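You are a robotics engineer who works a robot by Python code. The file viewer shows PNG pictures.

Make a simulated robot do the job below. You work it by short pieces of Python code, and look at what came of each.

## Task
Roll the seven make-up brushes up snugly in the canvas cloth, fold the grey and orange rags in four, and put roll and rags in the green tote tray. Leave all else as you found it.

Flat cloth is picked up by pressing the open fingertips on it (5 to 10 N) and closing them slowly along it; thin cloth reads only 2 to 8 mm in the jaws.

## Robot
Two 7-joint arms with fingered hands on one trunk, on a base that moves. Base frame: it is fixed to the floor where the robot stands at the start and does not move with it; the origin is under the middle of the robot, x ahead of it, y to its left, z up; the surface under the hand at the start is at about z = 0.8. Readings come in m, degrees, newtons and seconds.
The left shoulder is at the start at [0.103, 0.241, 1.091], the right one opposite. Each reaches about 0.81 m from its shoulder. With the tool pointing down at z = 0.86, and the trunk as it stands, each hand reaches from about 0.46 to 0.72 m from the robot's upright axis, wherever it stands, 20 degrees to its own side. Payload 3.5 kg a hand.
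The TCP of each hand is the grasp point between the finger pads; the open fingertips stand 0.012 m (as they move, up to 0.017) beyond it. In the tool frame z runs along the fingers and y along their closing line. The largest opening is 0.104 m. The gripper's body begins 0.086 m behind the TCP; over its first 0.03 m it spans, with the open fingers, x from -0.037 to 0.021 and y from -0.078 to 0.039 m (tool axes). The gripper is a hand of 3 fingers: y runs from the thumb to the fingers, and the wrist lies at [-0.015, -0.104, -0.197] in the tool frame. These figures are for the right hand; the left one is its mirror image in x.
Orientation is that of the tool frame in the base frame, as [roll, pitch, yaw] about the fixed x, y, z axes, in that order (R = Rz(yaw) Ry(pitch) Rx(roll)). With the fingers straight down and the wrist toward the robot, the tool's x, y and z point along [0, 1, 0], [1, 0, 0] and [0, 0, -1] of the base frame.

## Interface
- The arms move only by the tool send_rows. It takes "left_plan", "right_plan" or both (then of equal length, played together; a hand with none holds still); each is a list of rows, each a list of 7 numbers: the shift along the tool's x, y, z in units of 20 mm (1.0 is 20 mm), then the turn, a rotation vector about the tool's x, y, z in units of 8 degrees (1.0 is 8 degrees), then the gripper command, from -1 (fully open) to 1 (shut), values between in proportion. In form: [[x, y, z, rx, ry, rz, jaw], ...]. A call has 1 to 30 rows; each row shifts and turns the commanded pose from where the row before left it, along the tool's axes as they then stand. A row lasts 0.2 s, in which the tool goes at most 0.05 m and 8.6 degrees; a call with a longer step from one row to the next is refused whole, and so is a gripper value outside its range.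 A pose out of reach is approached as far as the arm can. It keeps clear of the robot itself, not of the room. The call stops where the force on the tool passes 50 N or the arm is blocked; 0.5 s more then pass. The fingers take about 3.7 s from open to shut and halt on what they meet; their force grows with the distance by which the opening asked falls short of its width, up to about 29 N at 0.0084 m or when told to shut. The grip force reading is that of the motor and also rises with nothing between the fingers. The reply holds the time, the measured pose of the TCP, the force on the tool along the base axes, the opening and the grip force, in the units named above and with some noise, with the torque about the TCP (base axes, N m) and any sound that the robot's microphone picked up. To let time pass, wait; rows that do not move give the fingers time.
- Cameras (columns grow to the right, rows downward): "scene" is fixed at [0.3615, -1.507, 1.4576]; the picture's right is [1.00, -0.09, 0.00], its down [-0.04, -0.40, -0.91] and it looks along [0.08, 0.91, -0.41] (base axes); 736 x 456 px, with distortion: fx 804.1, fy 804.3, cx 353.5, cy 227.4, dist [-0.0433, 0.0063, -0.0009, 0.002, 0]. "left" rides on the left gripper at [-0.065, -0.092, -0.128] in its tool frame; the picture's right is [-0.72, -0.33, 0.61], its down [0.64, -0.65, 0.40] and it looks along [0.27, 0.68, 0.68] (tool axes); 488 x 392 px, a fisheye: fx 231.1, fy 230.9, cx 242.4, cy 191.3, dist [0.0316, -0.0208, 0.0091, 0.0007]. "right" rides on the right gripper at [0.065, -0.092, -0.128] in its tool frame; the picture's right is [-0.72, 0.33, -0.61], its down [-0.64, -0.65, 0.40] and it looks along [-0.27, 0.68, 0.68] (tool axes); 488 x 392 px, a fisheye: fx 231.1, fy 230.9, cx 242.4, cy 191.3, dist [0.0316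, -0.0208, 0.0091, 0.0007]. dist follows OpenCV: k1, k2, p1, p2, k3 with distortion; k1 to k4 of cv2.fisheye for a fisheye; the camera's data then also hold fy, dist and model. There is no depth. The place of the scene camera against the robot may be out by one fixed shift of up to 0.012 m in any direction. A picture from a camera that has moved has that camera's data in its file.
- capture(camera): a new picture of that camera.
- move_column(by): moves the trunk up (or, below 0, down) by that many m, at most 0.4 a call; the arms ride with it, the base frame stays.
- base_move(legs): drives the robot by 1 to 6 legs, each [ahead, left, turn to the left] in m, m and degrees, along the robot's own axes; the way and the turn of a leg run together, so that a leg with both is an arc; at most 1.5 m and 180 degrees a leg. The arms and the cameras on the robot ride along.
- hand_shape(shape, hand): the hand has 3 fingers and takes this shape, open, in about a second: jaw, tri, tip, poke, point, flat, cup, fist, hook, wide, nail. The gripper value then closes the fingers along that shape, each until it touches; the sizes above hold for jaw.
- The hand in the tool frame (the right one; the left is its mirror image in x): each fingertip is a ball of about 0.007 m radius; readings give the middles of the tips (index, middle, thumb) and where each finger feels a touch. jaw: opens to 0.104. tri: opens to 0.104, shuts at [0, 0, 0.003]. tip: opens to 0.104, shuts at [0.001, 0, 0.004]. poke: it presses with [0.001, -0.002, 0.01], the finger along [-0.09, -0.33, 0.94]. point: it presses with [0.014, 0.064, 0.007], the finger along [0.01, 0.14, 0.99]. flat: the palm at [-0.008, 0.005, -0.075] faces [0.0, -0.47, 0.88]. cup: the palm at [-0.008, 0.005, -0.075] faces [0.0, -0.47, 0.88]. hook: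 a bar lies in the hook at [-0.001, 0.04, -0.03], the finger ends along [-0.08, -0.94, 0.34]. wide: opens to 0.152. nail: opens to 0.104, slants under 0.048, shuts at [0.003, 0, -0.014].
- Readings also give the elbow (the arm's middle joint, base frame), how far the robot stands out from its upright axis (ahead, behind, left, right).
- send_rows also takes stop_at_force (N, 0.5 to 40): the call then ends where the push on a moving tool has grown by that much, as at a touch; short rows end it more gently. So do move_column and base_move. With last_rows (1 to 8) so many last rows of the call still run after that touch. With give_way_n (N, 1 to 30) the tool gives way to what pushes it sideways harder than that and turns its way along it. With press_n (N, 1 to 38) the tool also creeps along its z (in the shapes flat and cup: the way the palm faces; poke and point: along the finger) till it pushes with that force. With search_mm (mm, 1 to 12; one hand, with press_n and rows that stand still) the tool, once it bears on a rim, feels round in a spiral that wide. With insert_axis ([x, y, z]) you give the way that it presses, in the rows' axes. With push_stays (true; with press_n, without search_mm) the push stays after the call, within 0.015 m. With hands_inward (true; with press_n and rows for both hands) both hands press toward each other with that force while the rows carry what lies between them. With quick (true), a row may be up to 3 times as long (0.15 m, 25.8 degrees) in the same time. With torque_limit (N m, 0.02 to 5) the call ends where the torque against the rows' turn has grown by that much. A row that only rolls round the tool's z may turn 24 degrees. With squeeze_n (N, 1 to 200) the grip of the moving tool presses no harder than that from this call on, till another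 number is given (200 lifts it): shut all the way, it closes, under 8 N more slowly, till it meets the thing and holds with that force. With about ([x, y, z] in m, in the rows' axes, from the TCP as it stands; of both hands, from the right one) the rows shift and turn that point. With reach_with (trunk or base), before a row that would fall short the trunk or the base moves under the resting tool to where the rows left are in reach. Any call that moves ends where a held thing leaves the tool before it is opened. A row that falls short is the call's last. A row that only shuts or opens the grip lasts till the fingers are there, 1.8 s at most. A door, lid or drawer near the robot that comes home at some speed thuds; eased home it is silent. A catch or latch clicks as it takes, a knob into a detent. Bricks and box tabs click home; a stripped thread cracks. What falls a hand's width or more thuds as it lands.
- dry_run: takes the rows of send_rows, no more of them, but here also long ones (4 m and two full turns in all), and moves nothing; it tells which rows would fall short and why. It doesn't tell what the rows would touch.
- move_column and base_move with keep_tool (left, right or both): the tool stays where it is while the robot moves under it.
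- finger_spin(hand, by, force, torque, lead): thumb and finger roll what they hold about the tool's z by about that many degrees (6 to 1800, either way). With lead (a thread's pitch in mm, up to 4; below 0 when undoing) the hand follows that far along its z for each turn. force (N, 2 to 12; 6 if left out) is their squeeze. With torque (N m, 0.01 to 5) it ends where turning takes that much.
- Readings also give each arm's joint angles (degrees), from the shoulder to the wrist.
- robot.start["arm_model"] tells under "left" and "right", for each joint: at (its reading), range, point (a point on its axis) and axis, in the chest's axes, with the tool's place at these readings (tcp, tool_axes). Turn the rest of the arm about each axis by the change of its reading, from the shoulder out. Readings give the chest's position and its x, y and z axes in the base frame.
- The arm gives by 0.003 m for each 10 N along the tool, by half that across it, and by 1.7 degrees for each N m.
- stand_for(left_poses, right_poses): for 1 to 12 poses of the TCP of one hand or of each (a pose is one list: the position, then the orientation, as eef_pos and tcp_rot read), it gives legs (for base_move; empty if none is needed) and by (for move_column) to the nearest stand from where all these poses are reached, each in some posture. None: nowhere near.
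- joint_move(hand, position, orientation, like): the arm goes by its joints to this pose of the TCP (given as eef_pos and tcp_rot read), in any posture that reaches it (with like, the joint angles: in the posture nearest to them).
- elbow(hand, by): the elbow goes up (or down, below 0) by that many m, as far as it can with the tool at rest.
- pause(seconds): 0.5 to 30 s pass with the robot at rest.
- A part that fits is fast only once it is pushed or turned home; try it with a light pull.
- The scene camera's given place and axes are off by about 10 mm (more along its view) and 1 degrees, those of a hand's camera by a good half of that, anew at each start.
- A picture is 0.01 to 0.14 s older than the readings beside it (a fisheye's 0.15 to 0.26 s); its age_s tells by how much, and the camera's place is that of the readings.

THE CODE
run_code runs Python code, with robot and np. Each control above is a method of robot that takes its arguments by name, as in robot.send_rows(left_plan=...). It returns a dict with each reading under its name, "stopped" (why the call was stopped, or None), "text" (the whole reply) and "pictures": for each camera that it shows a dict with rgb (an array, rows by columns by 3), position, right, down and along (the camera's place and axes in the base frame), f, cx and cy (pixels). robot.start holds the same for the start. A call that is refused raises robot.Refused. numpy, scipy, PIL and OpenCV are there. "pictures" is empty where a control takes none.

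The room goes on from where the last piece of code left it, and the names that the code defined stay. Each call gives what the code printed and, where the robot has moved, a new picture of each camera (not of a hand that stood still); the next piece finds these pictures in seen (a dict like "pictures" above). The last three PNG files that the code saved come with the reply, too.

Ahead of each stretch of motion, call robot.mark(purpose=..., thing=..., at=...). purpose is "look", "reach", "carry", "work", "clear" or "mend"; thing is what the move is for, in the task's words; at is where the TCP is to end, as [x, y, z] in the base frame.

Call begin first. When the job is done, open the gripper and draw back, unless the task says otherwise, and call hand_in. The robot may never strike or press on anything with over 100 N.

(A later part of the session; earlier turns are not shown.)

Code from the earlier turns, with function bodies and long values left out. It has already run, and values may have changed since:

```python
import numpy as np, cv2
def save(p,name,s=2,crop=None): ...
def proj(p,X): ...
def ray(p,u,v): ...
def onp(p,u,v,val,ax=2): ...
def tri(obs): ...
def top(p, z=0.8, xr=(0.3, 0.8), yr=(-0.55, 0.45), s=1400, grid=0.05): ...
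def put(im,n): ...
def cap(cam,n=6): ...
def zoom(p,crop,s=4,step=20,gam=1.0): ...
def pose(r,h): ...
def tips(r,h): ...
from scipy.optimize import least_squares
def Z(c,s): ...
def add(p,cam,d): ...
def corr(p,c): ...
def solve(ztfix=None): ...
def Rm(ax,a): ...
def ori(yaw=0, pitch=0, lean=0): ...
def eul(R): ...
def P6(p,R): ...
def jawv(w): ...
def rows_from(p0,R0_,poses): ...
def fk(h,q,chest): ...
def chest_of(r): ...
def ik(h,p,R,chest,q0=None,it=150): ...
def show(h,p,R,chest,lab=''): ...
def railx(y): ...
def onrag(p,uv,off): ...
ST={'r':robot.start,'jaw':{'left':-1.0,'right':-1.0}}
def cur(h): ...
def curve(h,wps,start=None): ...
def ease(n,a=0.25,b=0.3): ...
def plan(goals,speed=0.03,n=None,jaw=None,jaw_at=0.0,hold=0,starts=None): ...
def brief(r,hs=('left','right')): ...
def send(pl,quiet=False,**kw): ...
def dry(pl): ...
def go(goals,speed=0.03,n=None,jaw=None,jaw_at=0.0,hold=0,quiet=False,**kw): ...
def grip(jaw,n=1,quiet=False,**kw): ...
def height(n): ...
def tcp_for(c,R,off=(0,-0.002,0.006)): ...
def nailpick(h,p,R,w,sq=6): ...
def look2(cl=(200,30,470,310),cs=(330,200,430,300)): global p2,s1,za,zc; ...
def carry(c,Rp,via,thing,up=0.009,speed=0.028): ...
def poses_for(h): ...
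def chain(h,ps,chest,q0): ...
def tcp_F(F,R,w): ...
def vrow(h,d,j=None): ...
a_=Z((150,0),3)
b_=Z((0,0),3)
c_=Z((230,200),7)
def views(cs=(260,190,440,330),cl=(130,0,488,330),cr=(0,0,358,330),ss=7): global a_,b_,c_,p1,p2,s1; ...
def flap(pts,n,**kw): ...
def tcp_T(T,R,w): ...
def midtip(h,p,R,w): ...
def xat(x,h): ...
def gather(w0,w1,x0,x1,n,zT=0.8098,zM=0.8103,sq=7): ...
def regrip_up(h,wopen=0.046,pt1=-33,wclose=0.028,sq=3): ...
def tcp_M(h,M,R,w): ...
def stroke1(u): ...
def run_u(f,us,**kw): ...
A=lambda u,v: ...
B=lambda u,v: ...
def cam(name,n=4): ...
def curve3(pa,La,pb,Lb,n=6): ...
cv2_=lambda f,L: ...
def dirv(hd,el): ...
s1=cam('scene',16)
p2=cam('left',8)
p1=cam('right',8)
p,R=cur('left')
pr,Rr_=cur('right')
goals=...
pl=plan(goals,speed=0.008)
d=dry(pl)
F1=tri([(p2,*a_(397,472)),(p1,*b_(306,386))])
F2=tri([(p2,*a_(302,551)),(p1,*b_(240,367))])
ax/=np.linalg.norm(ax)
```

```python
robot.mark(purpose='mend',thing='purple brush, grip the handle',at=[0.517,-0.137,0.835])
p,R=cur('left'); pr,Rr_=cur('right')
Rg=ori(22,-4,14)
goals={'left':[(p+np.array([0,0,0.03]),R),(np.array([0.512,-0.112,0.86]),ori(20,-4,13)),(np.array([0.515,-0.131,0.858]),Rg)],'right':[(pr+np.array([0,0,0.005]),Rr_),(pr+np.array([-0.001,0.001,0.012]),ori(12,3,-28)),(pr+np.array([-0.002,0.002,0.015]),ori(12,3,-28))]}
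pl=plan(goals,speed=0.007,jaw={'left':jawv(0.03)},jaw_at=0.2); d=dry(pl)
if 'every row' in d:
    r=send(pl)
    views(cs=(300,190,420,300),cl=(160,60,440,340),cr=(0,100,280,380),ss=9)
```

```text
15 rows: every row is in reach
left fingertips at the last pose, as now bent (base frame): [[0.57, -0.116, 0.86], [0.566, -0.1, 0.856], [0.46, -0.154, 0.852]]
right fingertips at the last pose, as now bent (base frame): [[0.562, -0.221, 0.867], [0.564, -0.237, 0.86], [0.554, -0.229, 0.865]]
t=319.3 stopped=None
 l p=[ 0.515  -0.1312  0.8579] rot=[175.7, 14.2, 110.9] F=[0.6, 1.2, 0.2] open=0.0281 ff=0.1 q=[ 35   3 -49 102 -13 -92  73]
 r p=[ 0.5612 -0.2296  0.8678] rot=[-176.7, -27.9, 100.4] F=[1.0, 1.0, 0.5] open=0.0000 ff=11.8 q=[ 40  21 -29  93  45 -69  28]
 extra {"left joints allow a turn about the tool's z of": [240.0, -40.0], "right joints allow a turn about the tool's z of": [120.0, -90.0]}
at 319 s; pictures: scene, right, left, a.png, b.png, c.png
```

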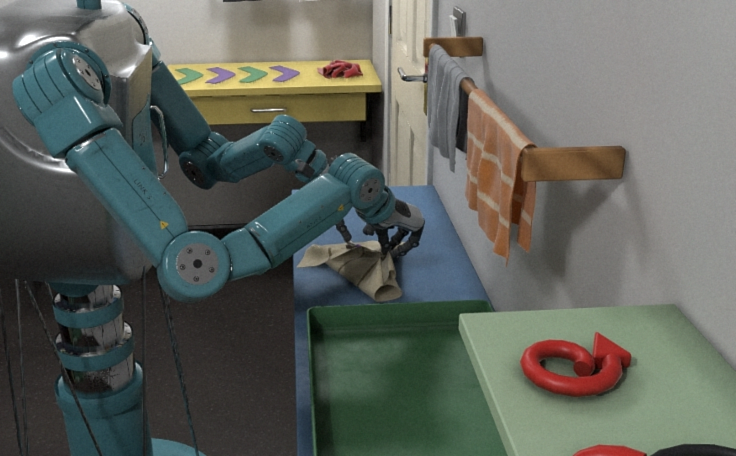

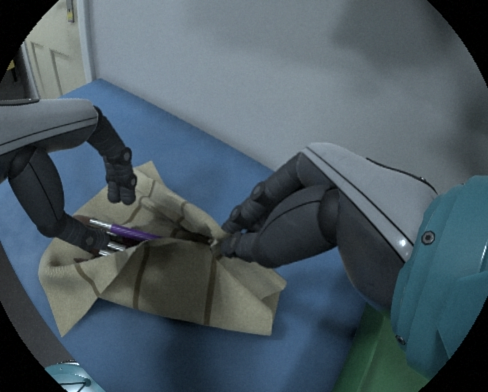

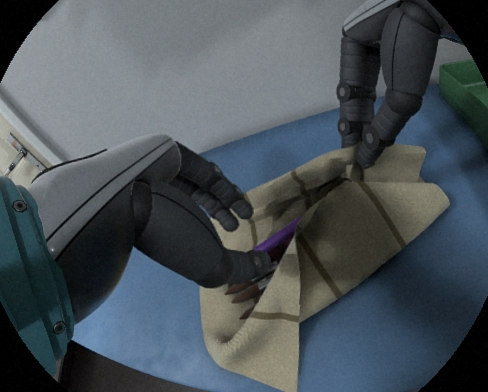

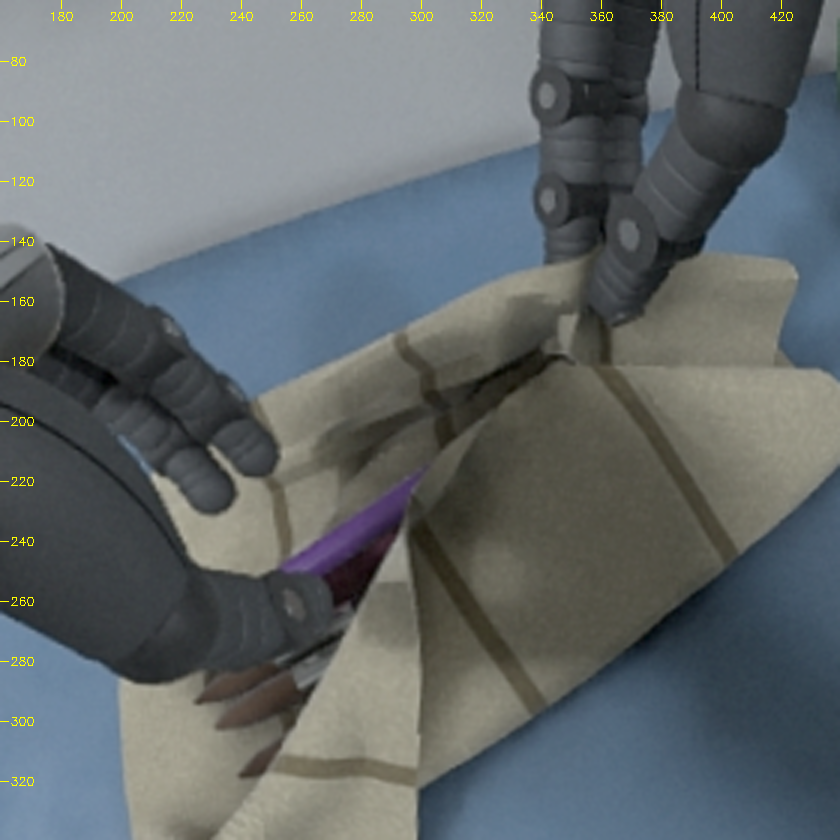

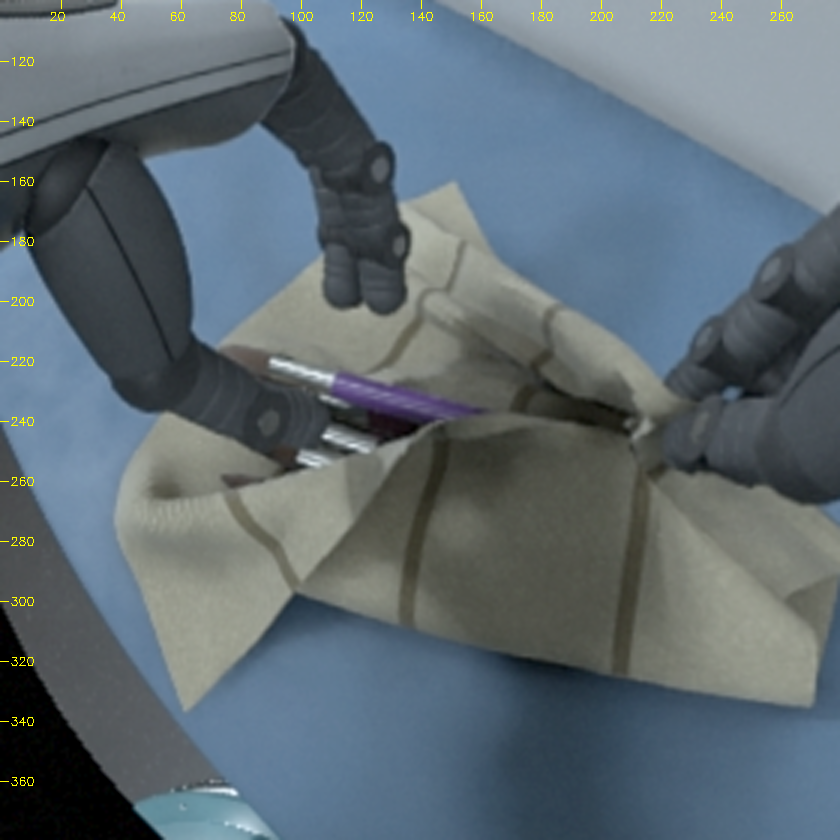

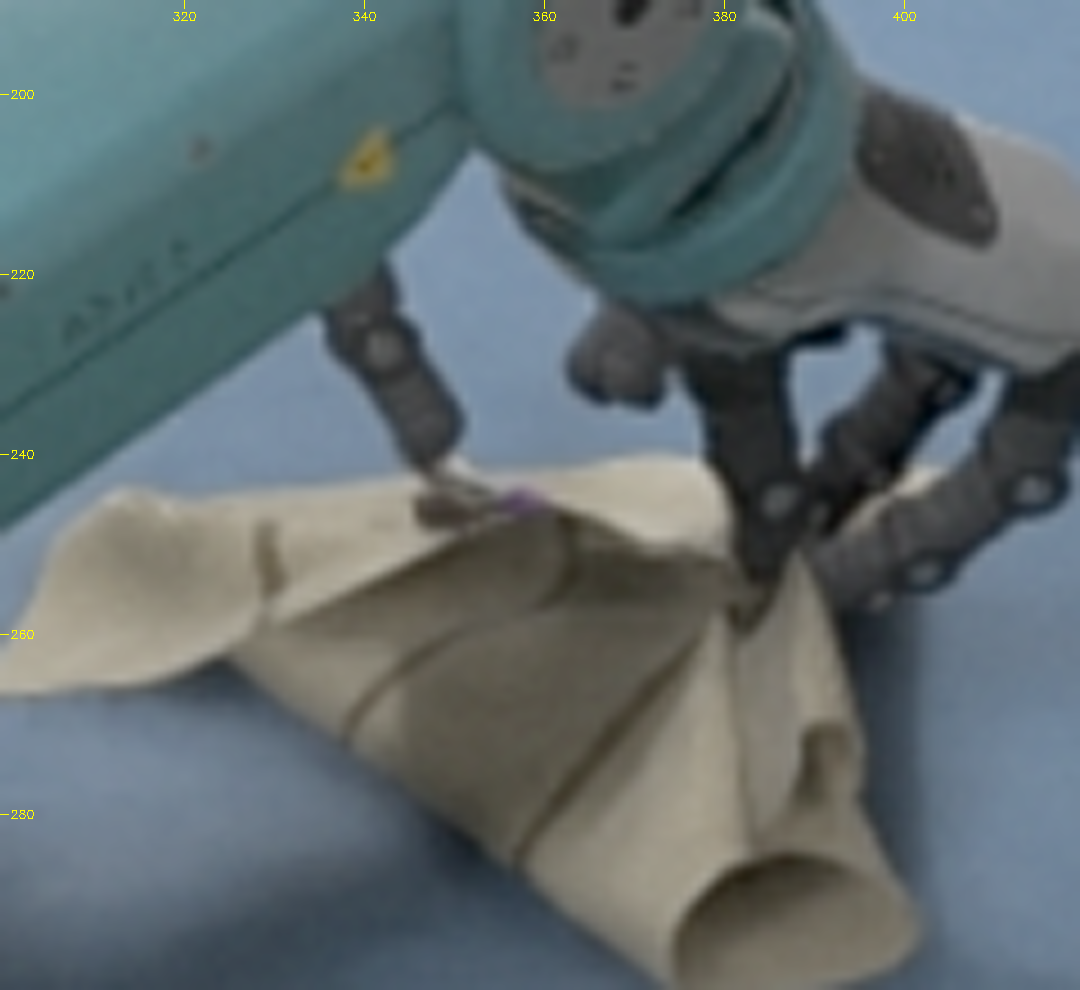

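```python
def linefit(obs_pts,obs_lines,X0,d0):
    # X0: junction, direction d (toward handle end)
    def f(x):
        J=x[:3]; d=dirv(x[3],x[4]); e=[]
        for pc,uv,s_ in obs_pts: e+=list(proj(pc,J+s_*d)-np.array(uv))
        for pc,uv in obs_lines:
            ss=np.linspace(-0.06,0.12,181); P_=np.array([proj(pc,J+s_*d) for s_ in ss]); k=np.argmin(np.sum((P_-uv)**2,1)); k=min(max(k,1),179)
            t_=P_[k+1]-P_[k-1]; t_/=np.linalg.norm(t_); e.append(float(np.cross(t_,np.array(uv)-P_[k])))
        return e
    s=least_squares(f,np.r_[X0,d0],x_scale=[0.001]*3+[1,1]); return s.x,np.round(s.fun,1)
x_,e_=linefit([(p1,b_(335,383),0),(p1,b_(270,363),-0.028),(s1,c_(497,497),0)],[(p2,a_(300,563)),(p2,a_(400,495)),(p1,b_(440,407))],[0.515,-0.125,0.826],[-68,12])
print(x_,e_)
J=x_[:3]; dd=dirv(x_[3],x_[4])
print([np.round(J+s_*dd,4) for s_ in (0.01,0.02,0.03,0.105)])
print('flap fold',tri([(p2,*a_(412,515)),(p1,*b_(440,425)),(s1,*c_(567,513))]))
print('black head',tri([(p2,*a_(218,728)),(p1,*b_(245,447))]))
```

```text
[  0.5141  -0.1213   0.8288 -67.0538   7.98  ] [-0.3 -0.8  0.2  0.4  1.3 -1.2 -1.2 -0.3  0.5]
[array([ 0.5179, -0.1304,  0.8302]), array([ 0.5218, -0.1396,  0.8315]), array([ 0.5256, -0.1487,  0.8329]), array([ 0.5546, -0.2171,  0.8433])]
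flap fold (array([ 0.5215, -0.1657,  0.842 ]), [array([ 0. , -1.4]), array([-1.3,  0.6]), array([0.2, 0.2])])
black head (array([ 0.4785, -0.0996,  0.8092]), [array([2.9, 1.4]), array([-0.9, -2.5])])
at 319 s; pictures: none, as the robot has not moved
```

```python
Gp=J+0.007*dd
Rg=ori(23,0,8.5)
pg=Gp-Rg@np.array([0.001,-0.0005,0.0042])
print(pg,Rg.T@dd)
goals={'left':[(pg+np.array([0,0.001,0.012]),Rg),(pg,Rg)]}
pl=plan(goals,speed=0.005,jaw={'left':jawv(0.02)}); d=dry(pl)
if 'every row' in d:
    r=send(pl)
    views(cs=(300,190,420,300),cl=(180,170,320,310),cr=(20,170,180,330),ss=9)
    print(r['left_fingertips'])
    for X_ in tips(r,'left'): print(proj(p2,X_),proj(p1,X_),proj(s1,X_))
    print('G',proj(p2,Gp),proj(p1,Gp),proj(s1,Gp))
    put(zoom(p2,(190,180,310,300),8,gam=0.7),'a.png'); put(zoom(p1,(60,170,180,290),8,gam=0.7),'b.png')
```

```text
[ 0.5174 -0.1278  0.834 ] [-1.     -0.0009  0.0091]
12 rows: every row is in reach
left fingertips at the last pose, as now bent (base frame): [[0.54, -0.125, 0.831], [0.533, -0.11, 0.828], [0.496, -0.137, 0.831]]
t=322.0 stopped=None
 l p=[ 0.5172 -0.1274  0.8339] rot=[-179.8, 8.2, 113.1] F=[0.3, 0.8, 0.3] open=0.0207 ff=0.0 q=[ 37   0 -49  95 -10 -95  72]
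 extra {"left joints allow a turn about the tool's z of": [170.0, -40.0]}
[[-0.0059, 0.0174, 0.0037], [0.0113, 0.017, 0.0045], [0.0004, -0.0183, 0.0028]]
[246.6497 215.8582] [129.2614 213.8735] [367.7189 243.0168]
[231.7291 229.5029] [115.443  211.7792] [363.0796 241.4275]
[256.6211 258.0243] [108.9004 242.749 ] [349.547  245.6504]
G [248.8548 238.7255] [116.8111 227.7549] [357.8373 244.3923]
at 322 s; pictures: scene, left, c.png, a.png, b.png
```

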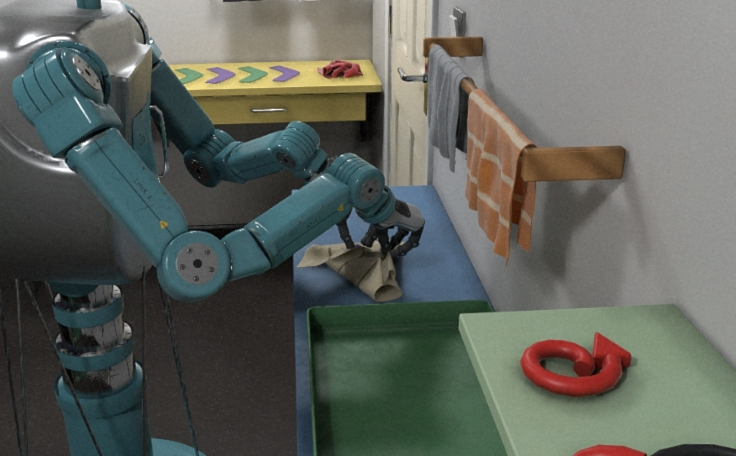

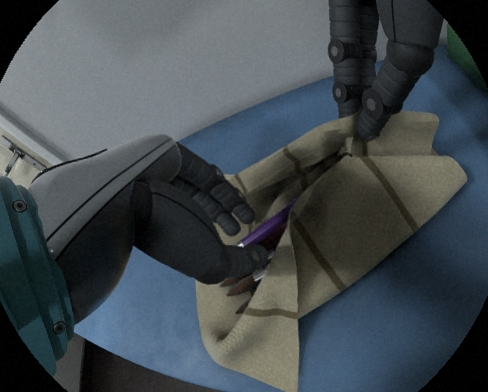

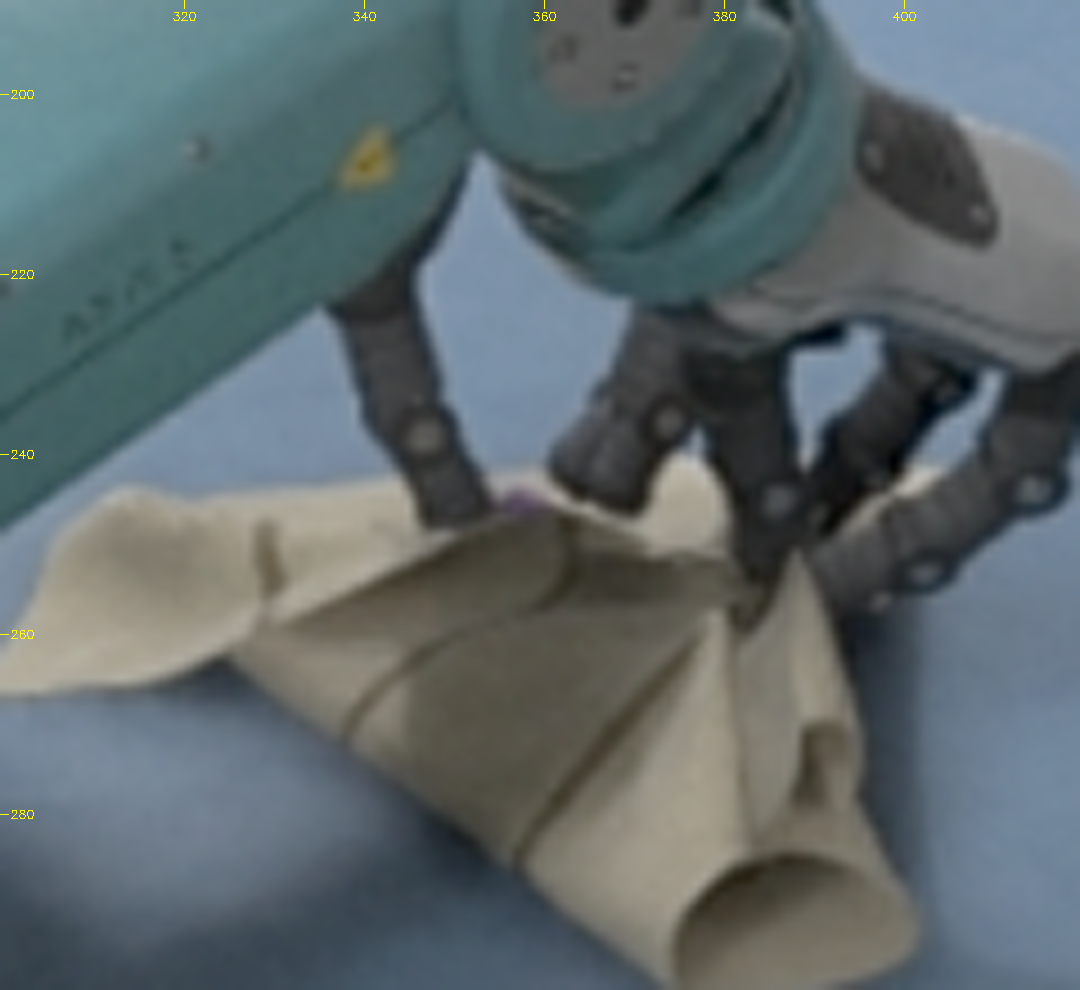

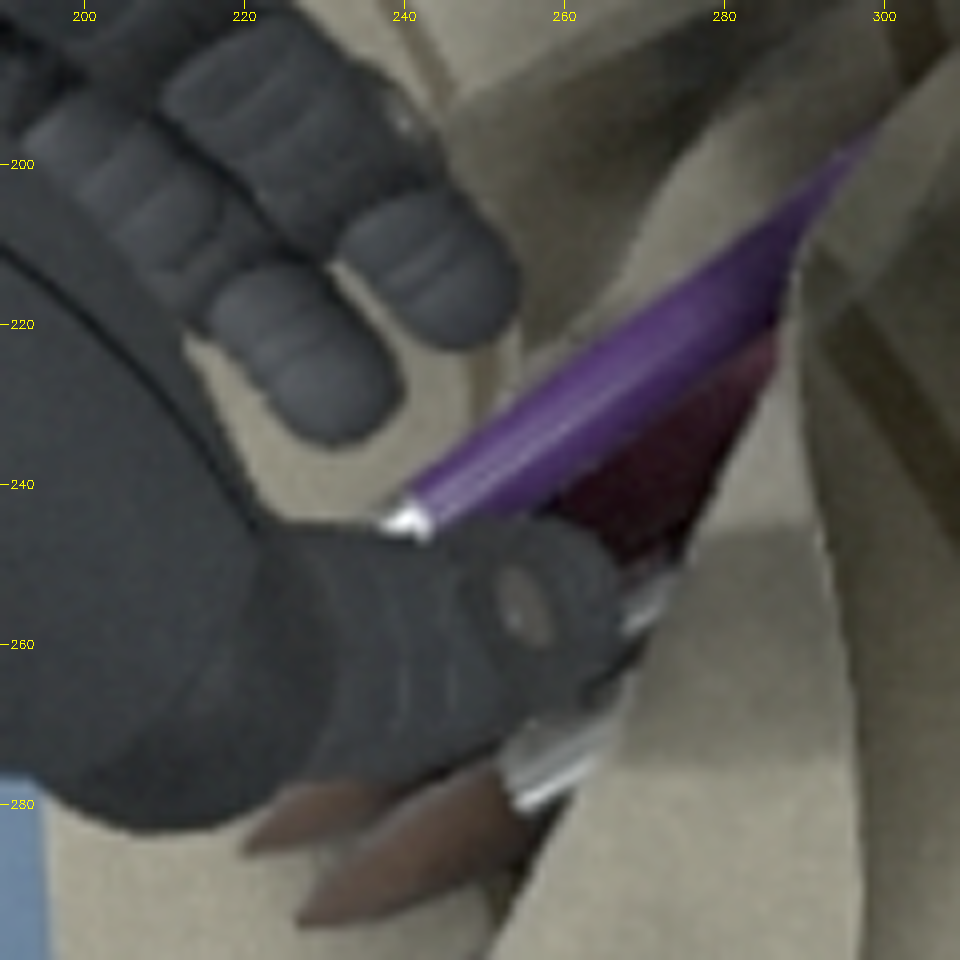

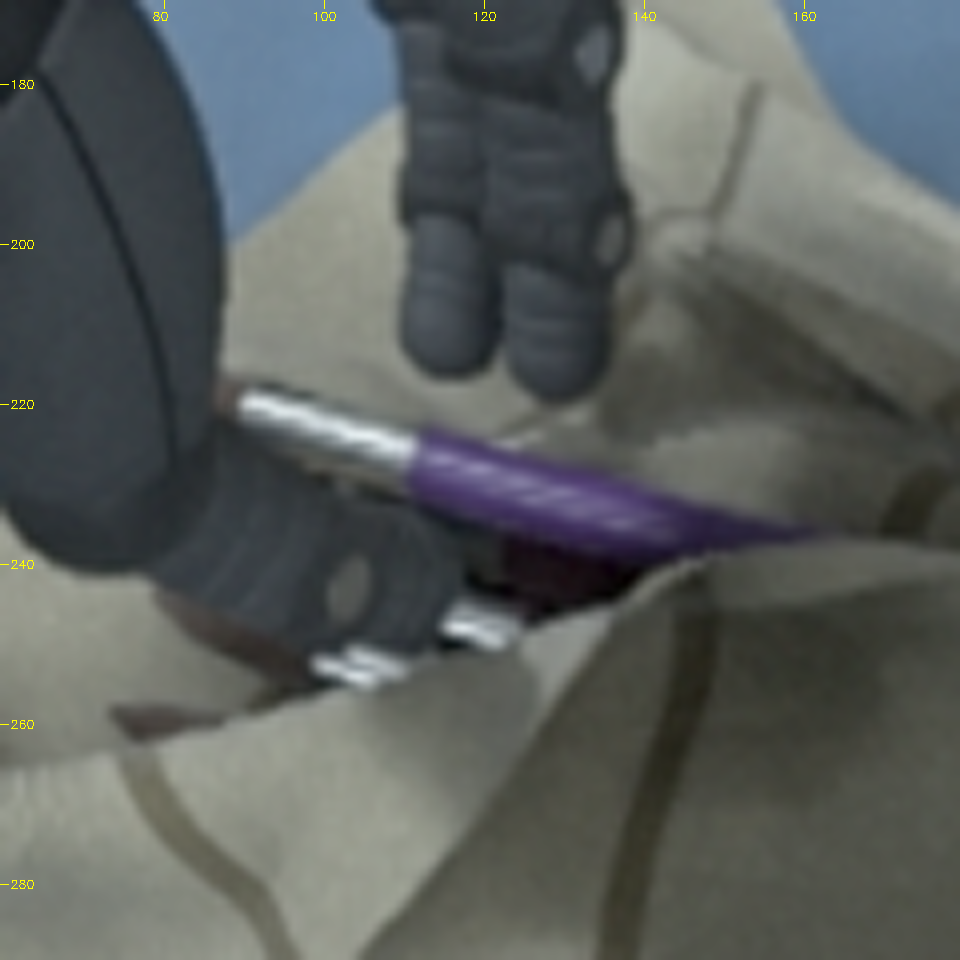

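```python
j=ST['jaw']['left']
r=send({'left_plan':[[-0.2,0,0,0,0,0,j],[-0.15,0,0,0,0,0,j]]+[[0,0,0,0,0,0,1]]*6},squeeze_n=20)
views(cs=(300,190,420,300),cl=(160,60,440,340),cr=(0,100,280,380),ss=9)
print(r['left_fingertips'])
```

```text
t=325.1 stopped=None
 l p=[ 0.5201 -0.134   0.8363] rot=[-179.8, 8.3, 113.1] F=[0.3, 0.6, 3.9] open=0.0000 ff=4.6 q=[ 38  -1 -49  93 -10 -95  72]
 extra {'left_mean force': [0.38, 0.88, 3.17], 'left_touch': [None, [0.0132, 0.0013, 0.0098], None], 'right_mean force': [0.92, 1.06, -0.73], "left joints allow a turn about the tool's z of": [170.0, -40.0]}
[[-0.0062, 0.0031, 0.0043], [0.0108, 0.0037, 0.0041], [0.0, -0.0065, 0.0014]]
at 326 s; pictures: scene, left, a.png, b.png, c.png
```

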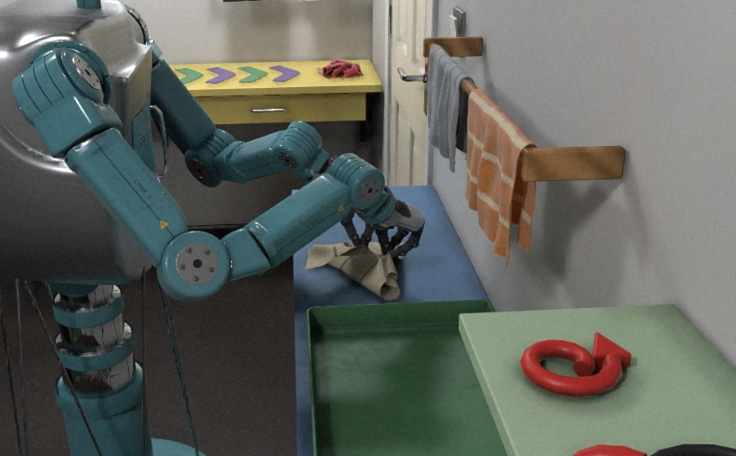

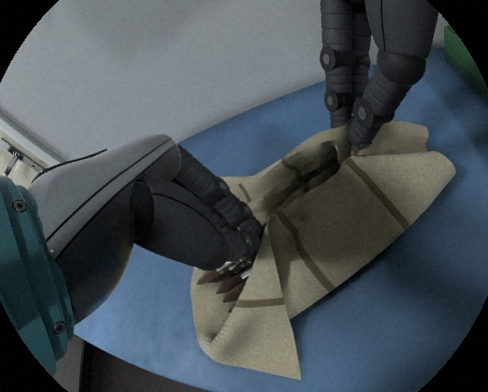

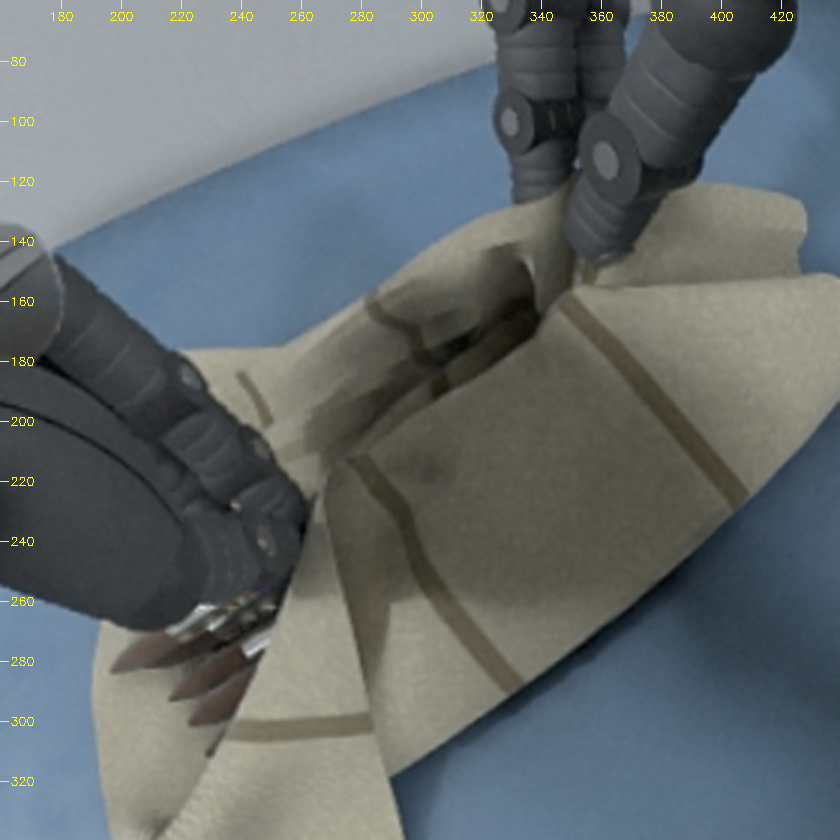

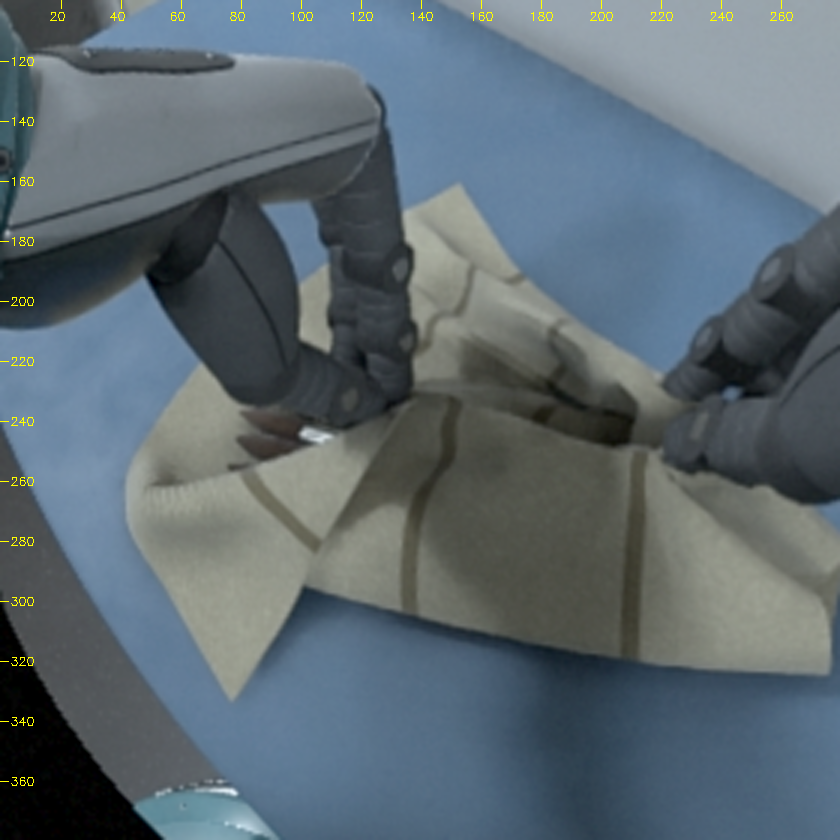

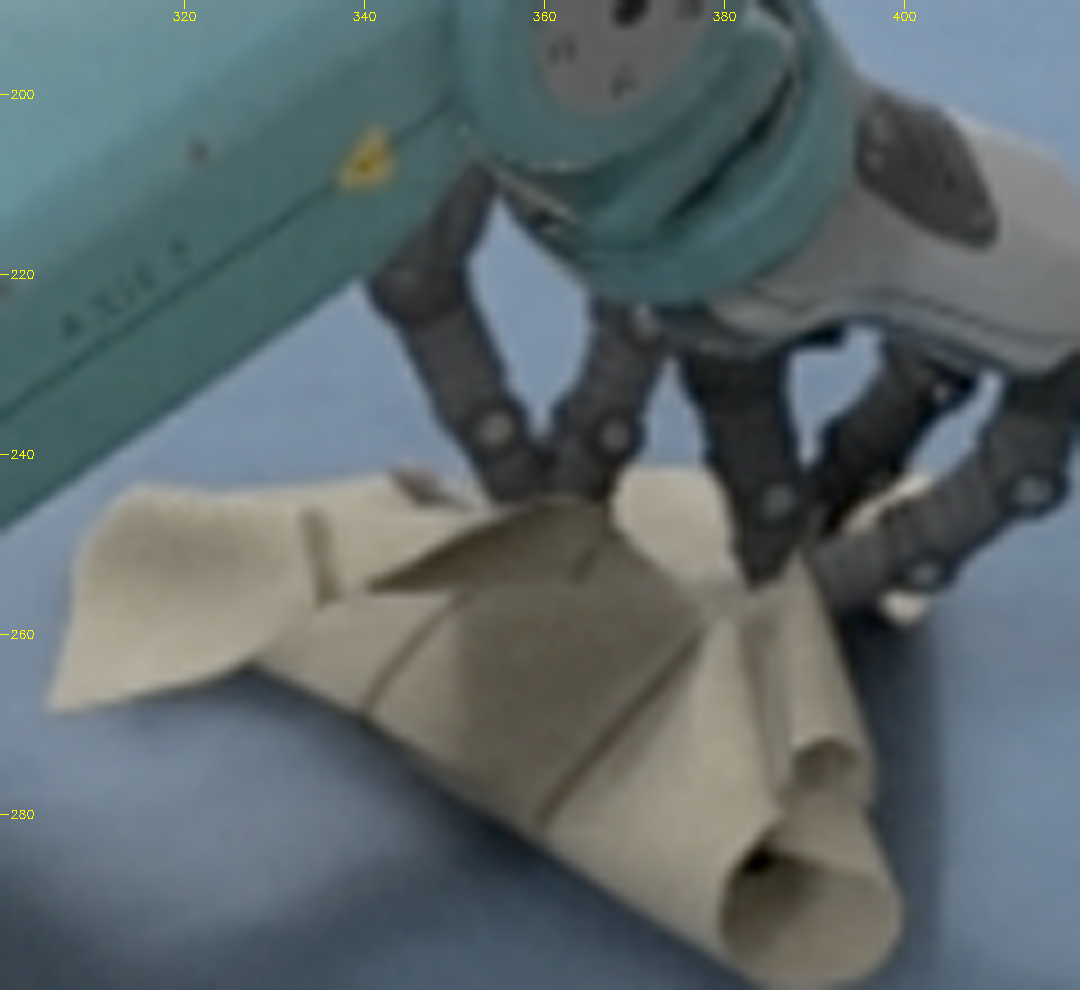

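```python
p,R=cur('left')
r=go({'left':[(p+np.array([-0.004,0.01,0.016]),R),(p+np.array([-0.012,0.026,0.026]),ori(22,0,10))]},speed=0.012)
if r['stopped'] is None:
    r=robot.hand_shape(shape='nail',hand='left'); ST['r']={**ST['r'],**r}; ST['jaw']['left']=-1
views(cs=(300,190,420,300),cl=(160,60,440,340),cr=(0,100,280,380),ss=9)
```

```text
t=330.4 stopped=None
 l p=[ 0.5079 -0.108   0.8609] rot=[-179.9, 9.8, 111.9] F=[0.5, 0.5, -0.2] open=0.0000 ff=3.0 q=[ 36   4 -46 104  -8 -99  69]
 extra {"left joints allow a turn about the tool's z of": [240.0, -30.0]}
at 332 s; pictures: scene, left, a.png, b.png, c.png
```

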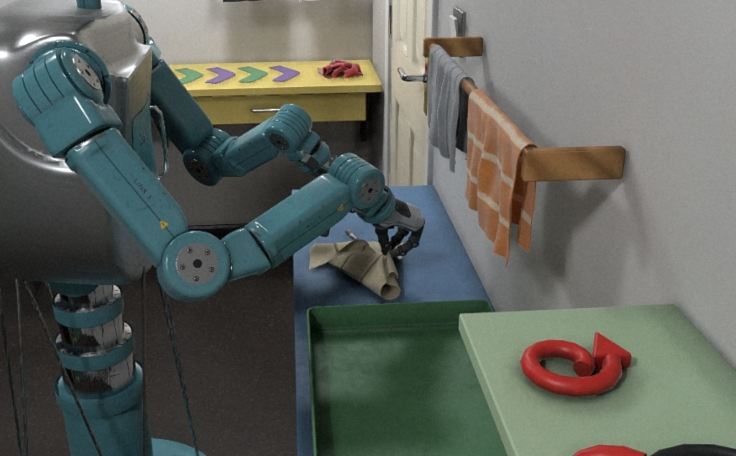

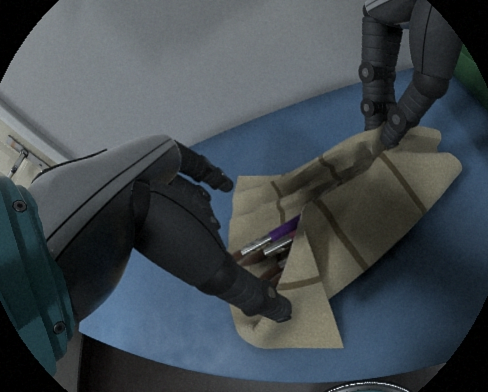

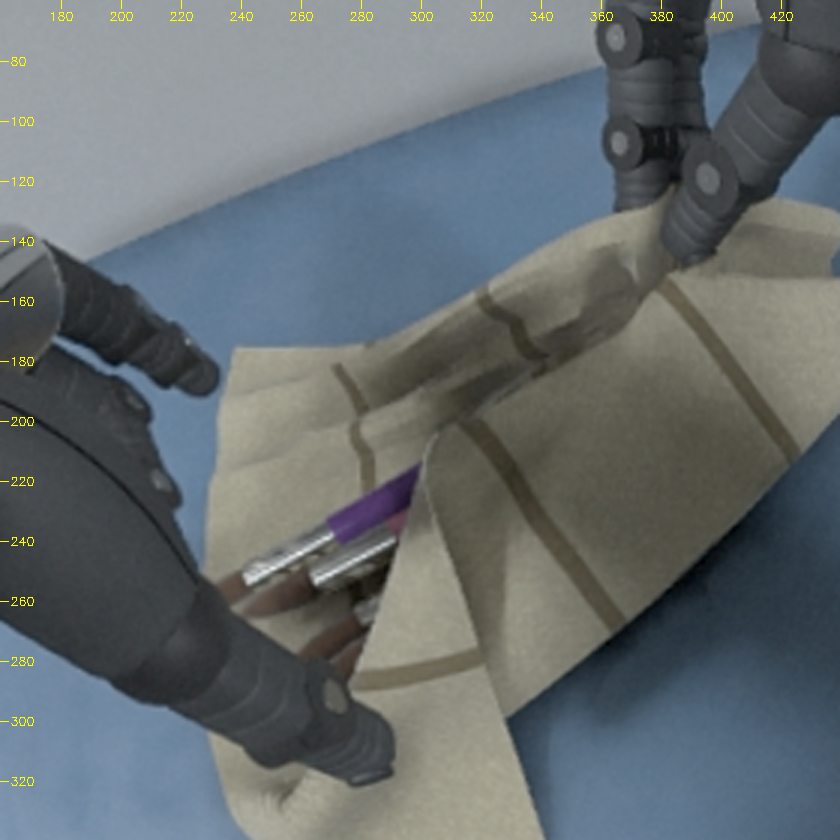

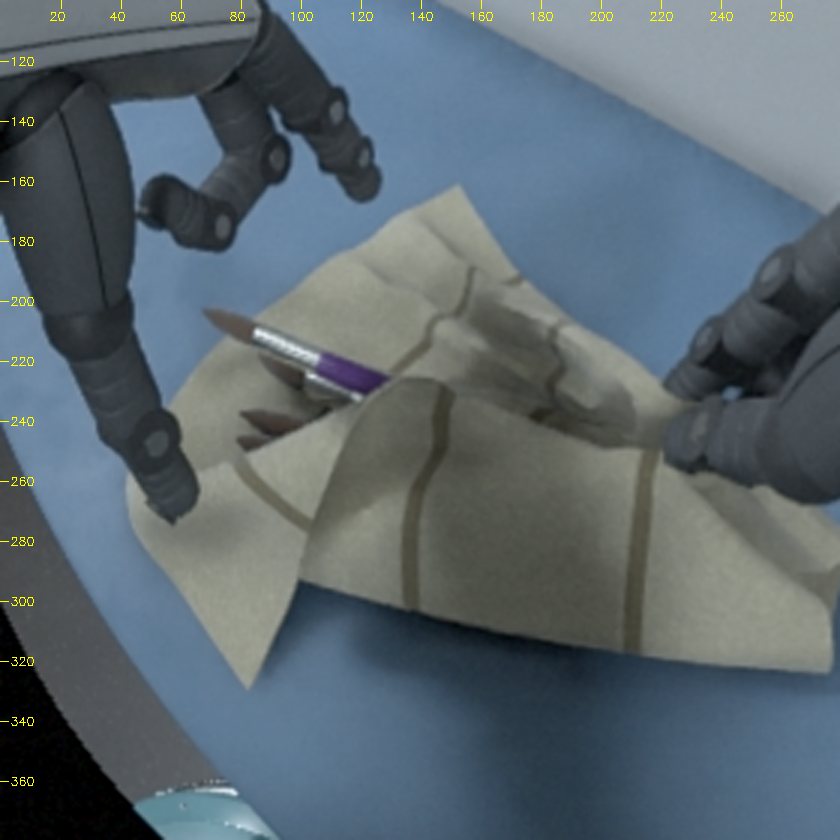

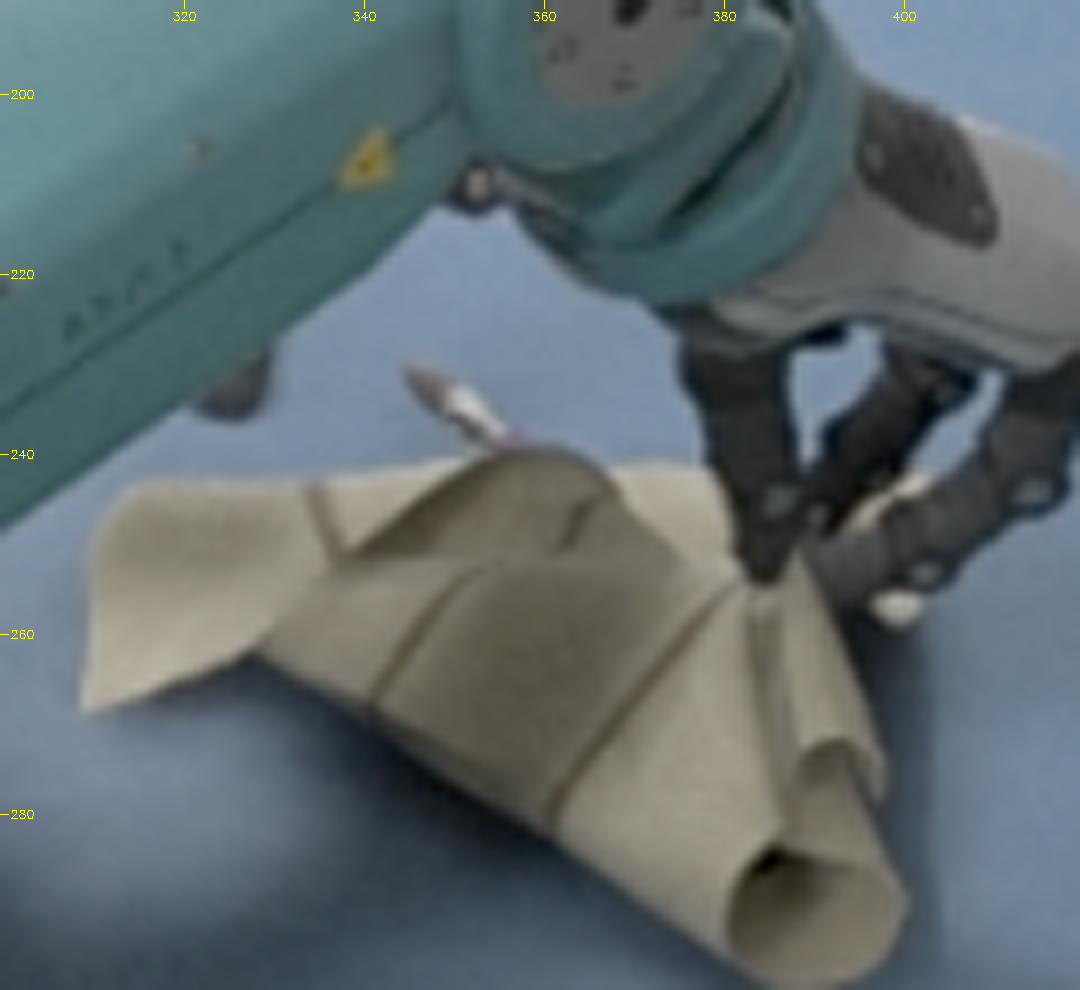

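```python
views(cs=(300,190,420,300),cl=(160,60,440,340),cr=(0,100,280,380),ss=9)
x_,e_=linefit([(p1,b_(320,363),0),(p1,b_(254,333),-0.028),(p2,a_(333,531),0),(p2,a_(246,577),-0.028),(s1,c_(502,440),0),(s1,c_(450,394),-0.028)],[(p2,a_(400,487)),(p1,b_(365,381))],[0.515,-0.125,0.84],[-68,2])
print(x_,e_)
J=x_[:3]; dd=dirv(x_[3],x_[4])
Gp=J+0.001*dd
Rg=ori(x_[3]+90,0,max(x_[4],0)+7)
pg=Gp-Rg@np.array([-0.0033,-0.0025,-0.0138])
print(pg,Rg.T@dd)
p,R=cur('left')
goals={'left':[(p+np.array([0.003,-0.005,-0.002]),R),(pg+np.array([0,0.002,0.018]),Rg),(pg,Rg)]}
pl=plan(goals,speed=0.006,n=16,jaw={'left':jawv(0.024)}); d=dry(pl)
```

```text
[  0.5135  -0.1199   0.8407 -72.2559   2.4406] [ 0.1 -1.2  0.7 -0.2  0.3  0.   0.3  1.1  0.3 -0.9  0.2 -0.6 -1.5  1.1]
[ 0.5158 -0.1191  0.8266] [-0.9925  0.      0.1219]
16 rows: every row is in reach
left fingertips at the last pose, as now bent (base frame): [[0.572, -0.102, 0.825], [0.507, -0.104, 0.871], [0.46, -0.137, 0.825]]
at 337 s; pictures: scene, a.png, b.png, c.png
```

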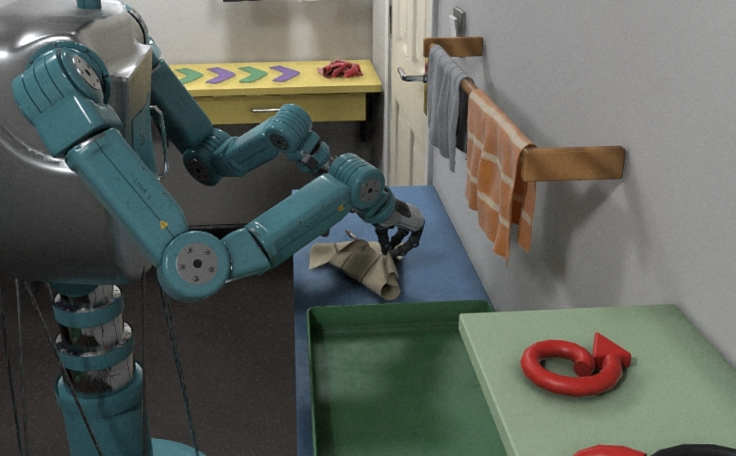

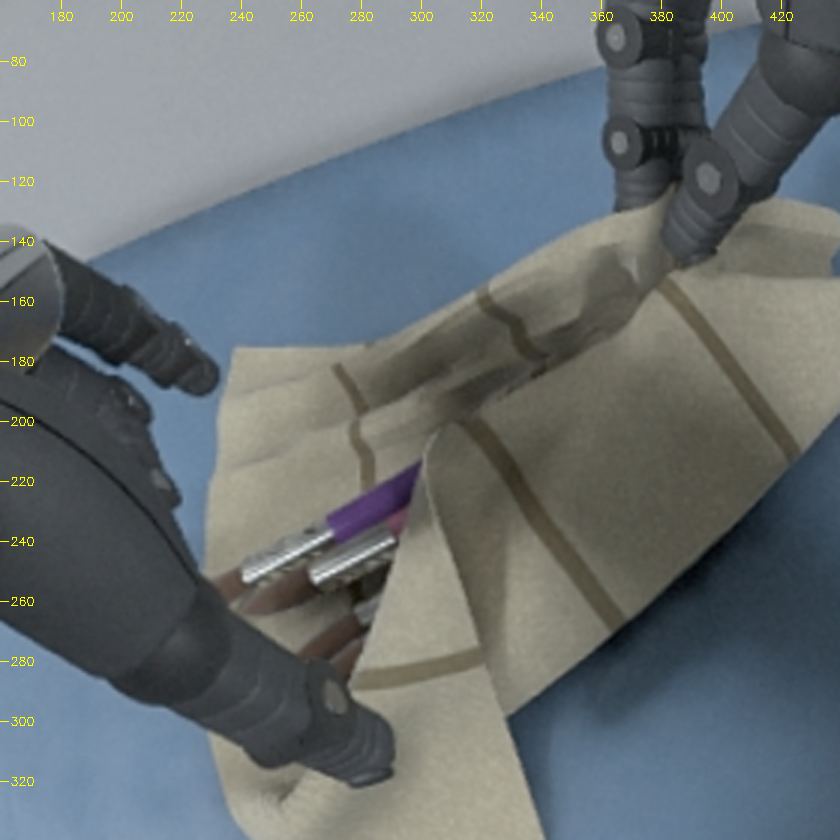

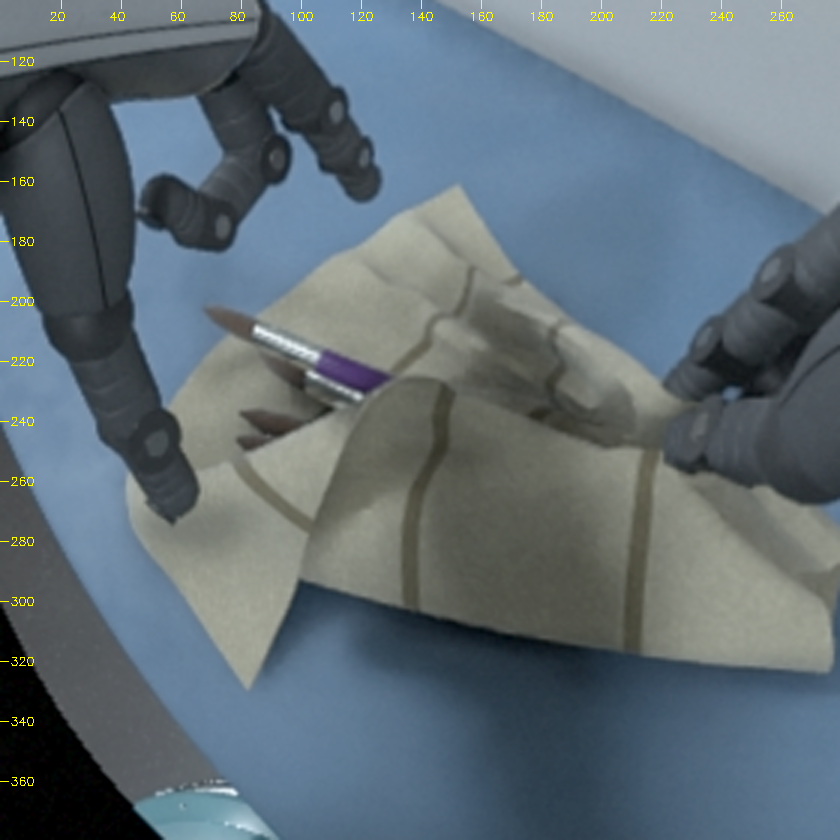

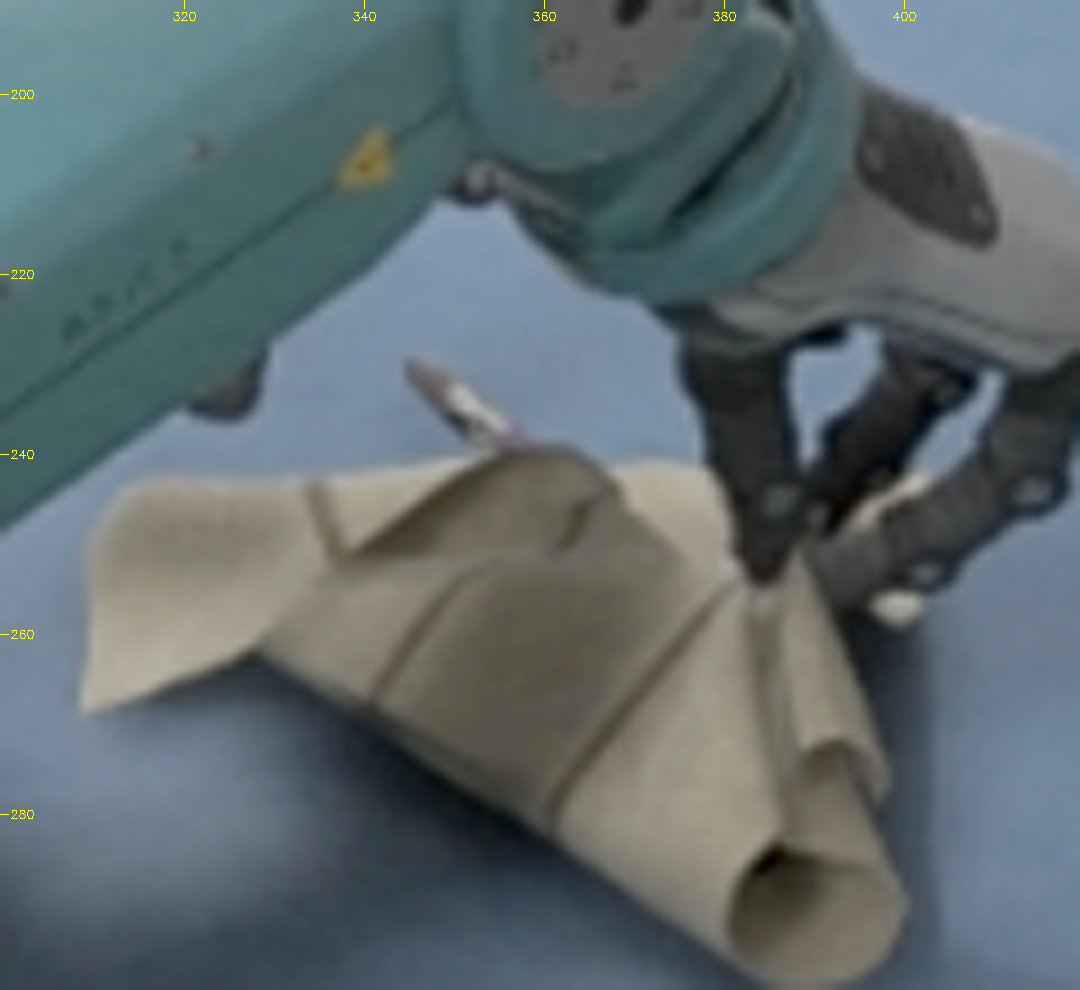

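```python
robot.mark(purpose='mend',thing='purple brush, pinch it by the handle',at=[0.516,-0.119,0.827])
r=send(pl)
views(cs=(300,190,420,300),cl=(180,170,320,310),cr=(20,150,180,310),ss=9)
print(r['left_fingertips'])
for X_ in tips(r,'left'): print(proj(p2,X_),proj(p1,X_),proj(s1,X_))
print('G',proj(p2,Gp),proj(p1,Gp),proj(s1,Gp))
put(zoom(p2,(190,180,310,300),8,gam=0.7),'a.png'); put(zoom(p1,(50,160,170,280),8,gam=0.7),'b.png')
```

```text
t=342.2 stopped=None
 l p=[ 0.5155 -0.1184  0.8267] rot=[-180.0, 9.7, 108.0] F=[0.8, 0.6, 0.7] open=0.0252 ff=0.1 q=[ 36   5 -48  98  -7 -90  68]
 extra {"left joints allow a turn about the tool's z of": [170.0, -50.0]}
[[-0.0023, 0.018, -0.0139], [0.0096, -0.0042, -0.047], [-0.0021, -0.0199, -0.0161]]
[228.0814 210.2834] [116.1407 202.6731] [365.2287 235.4522]
[188.4386 229.3217] [ 80.0992 194.6897] [350.7511 219.2697]
[243.202  252.1639] [ 95.0013 232.6282] [346.8237 237.7136]
G [239.1068 230.2685] [107.1019 219.6542] [355.8335 237.6693]
at 342 s; pictures: scene, left, c.png, a.png, b.png
```

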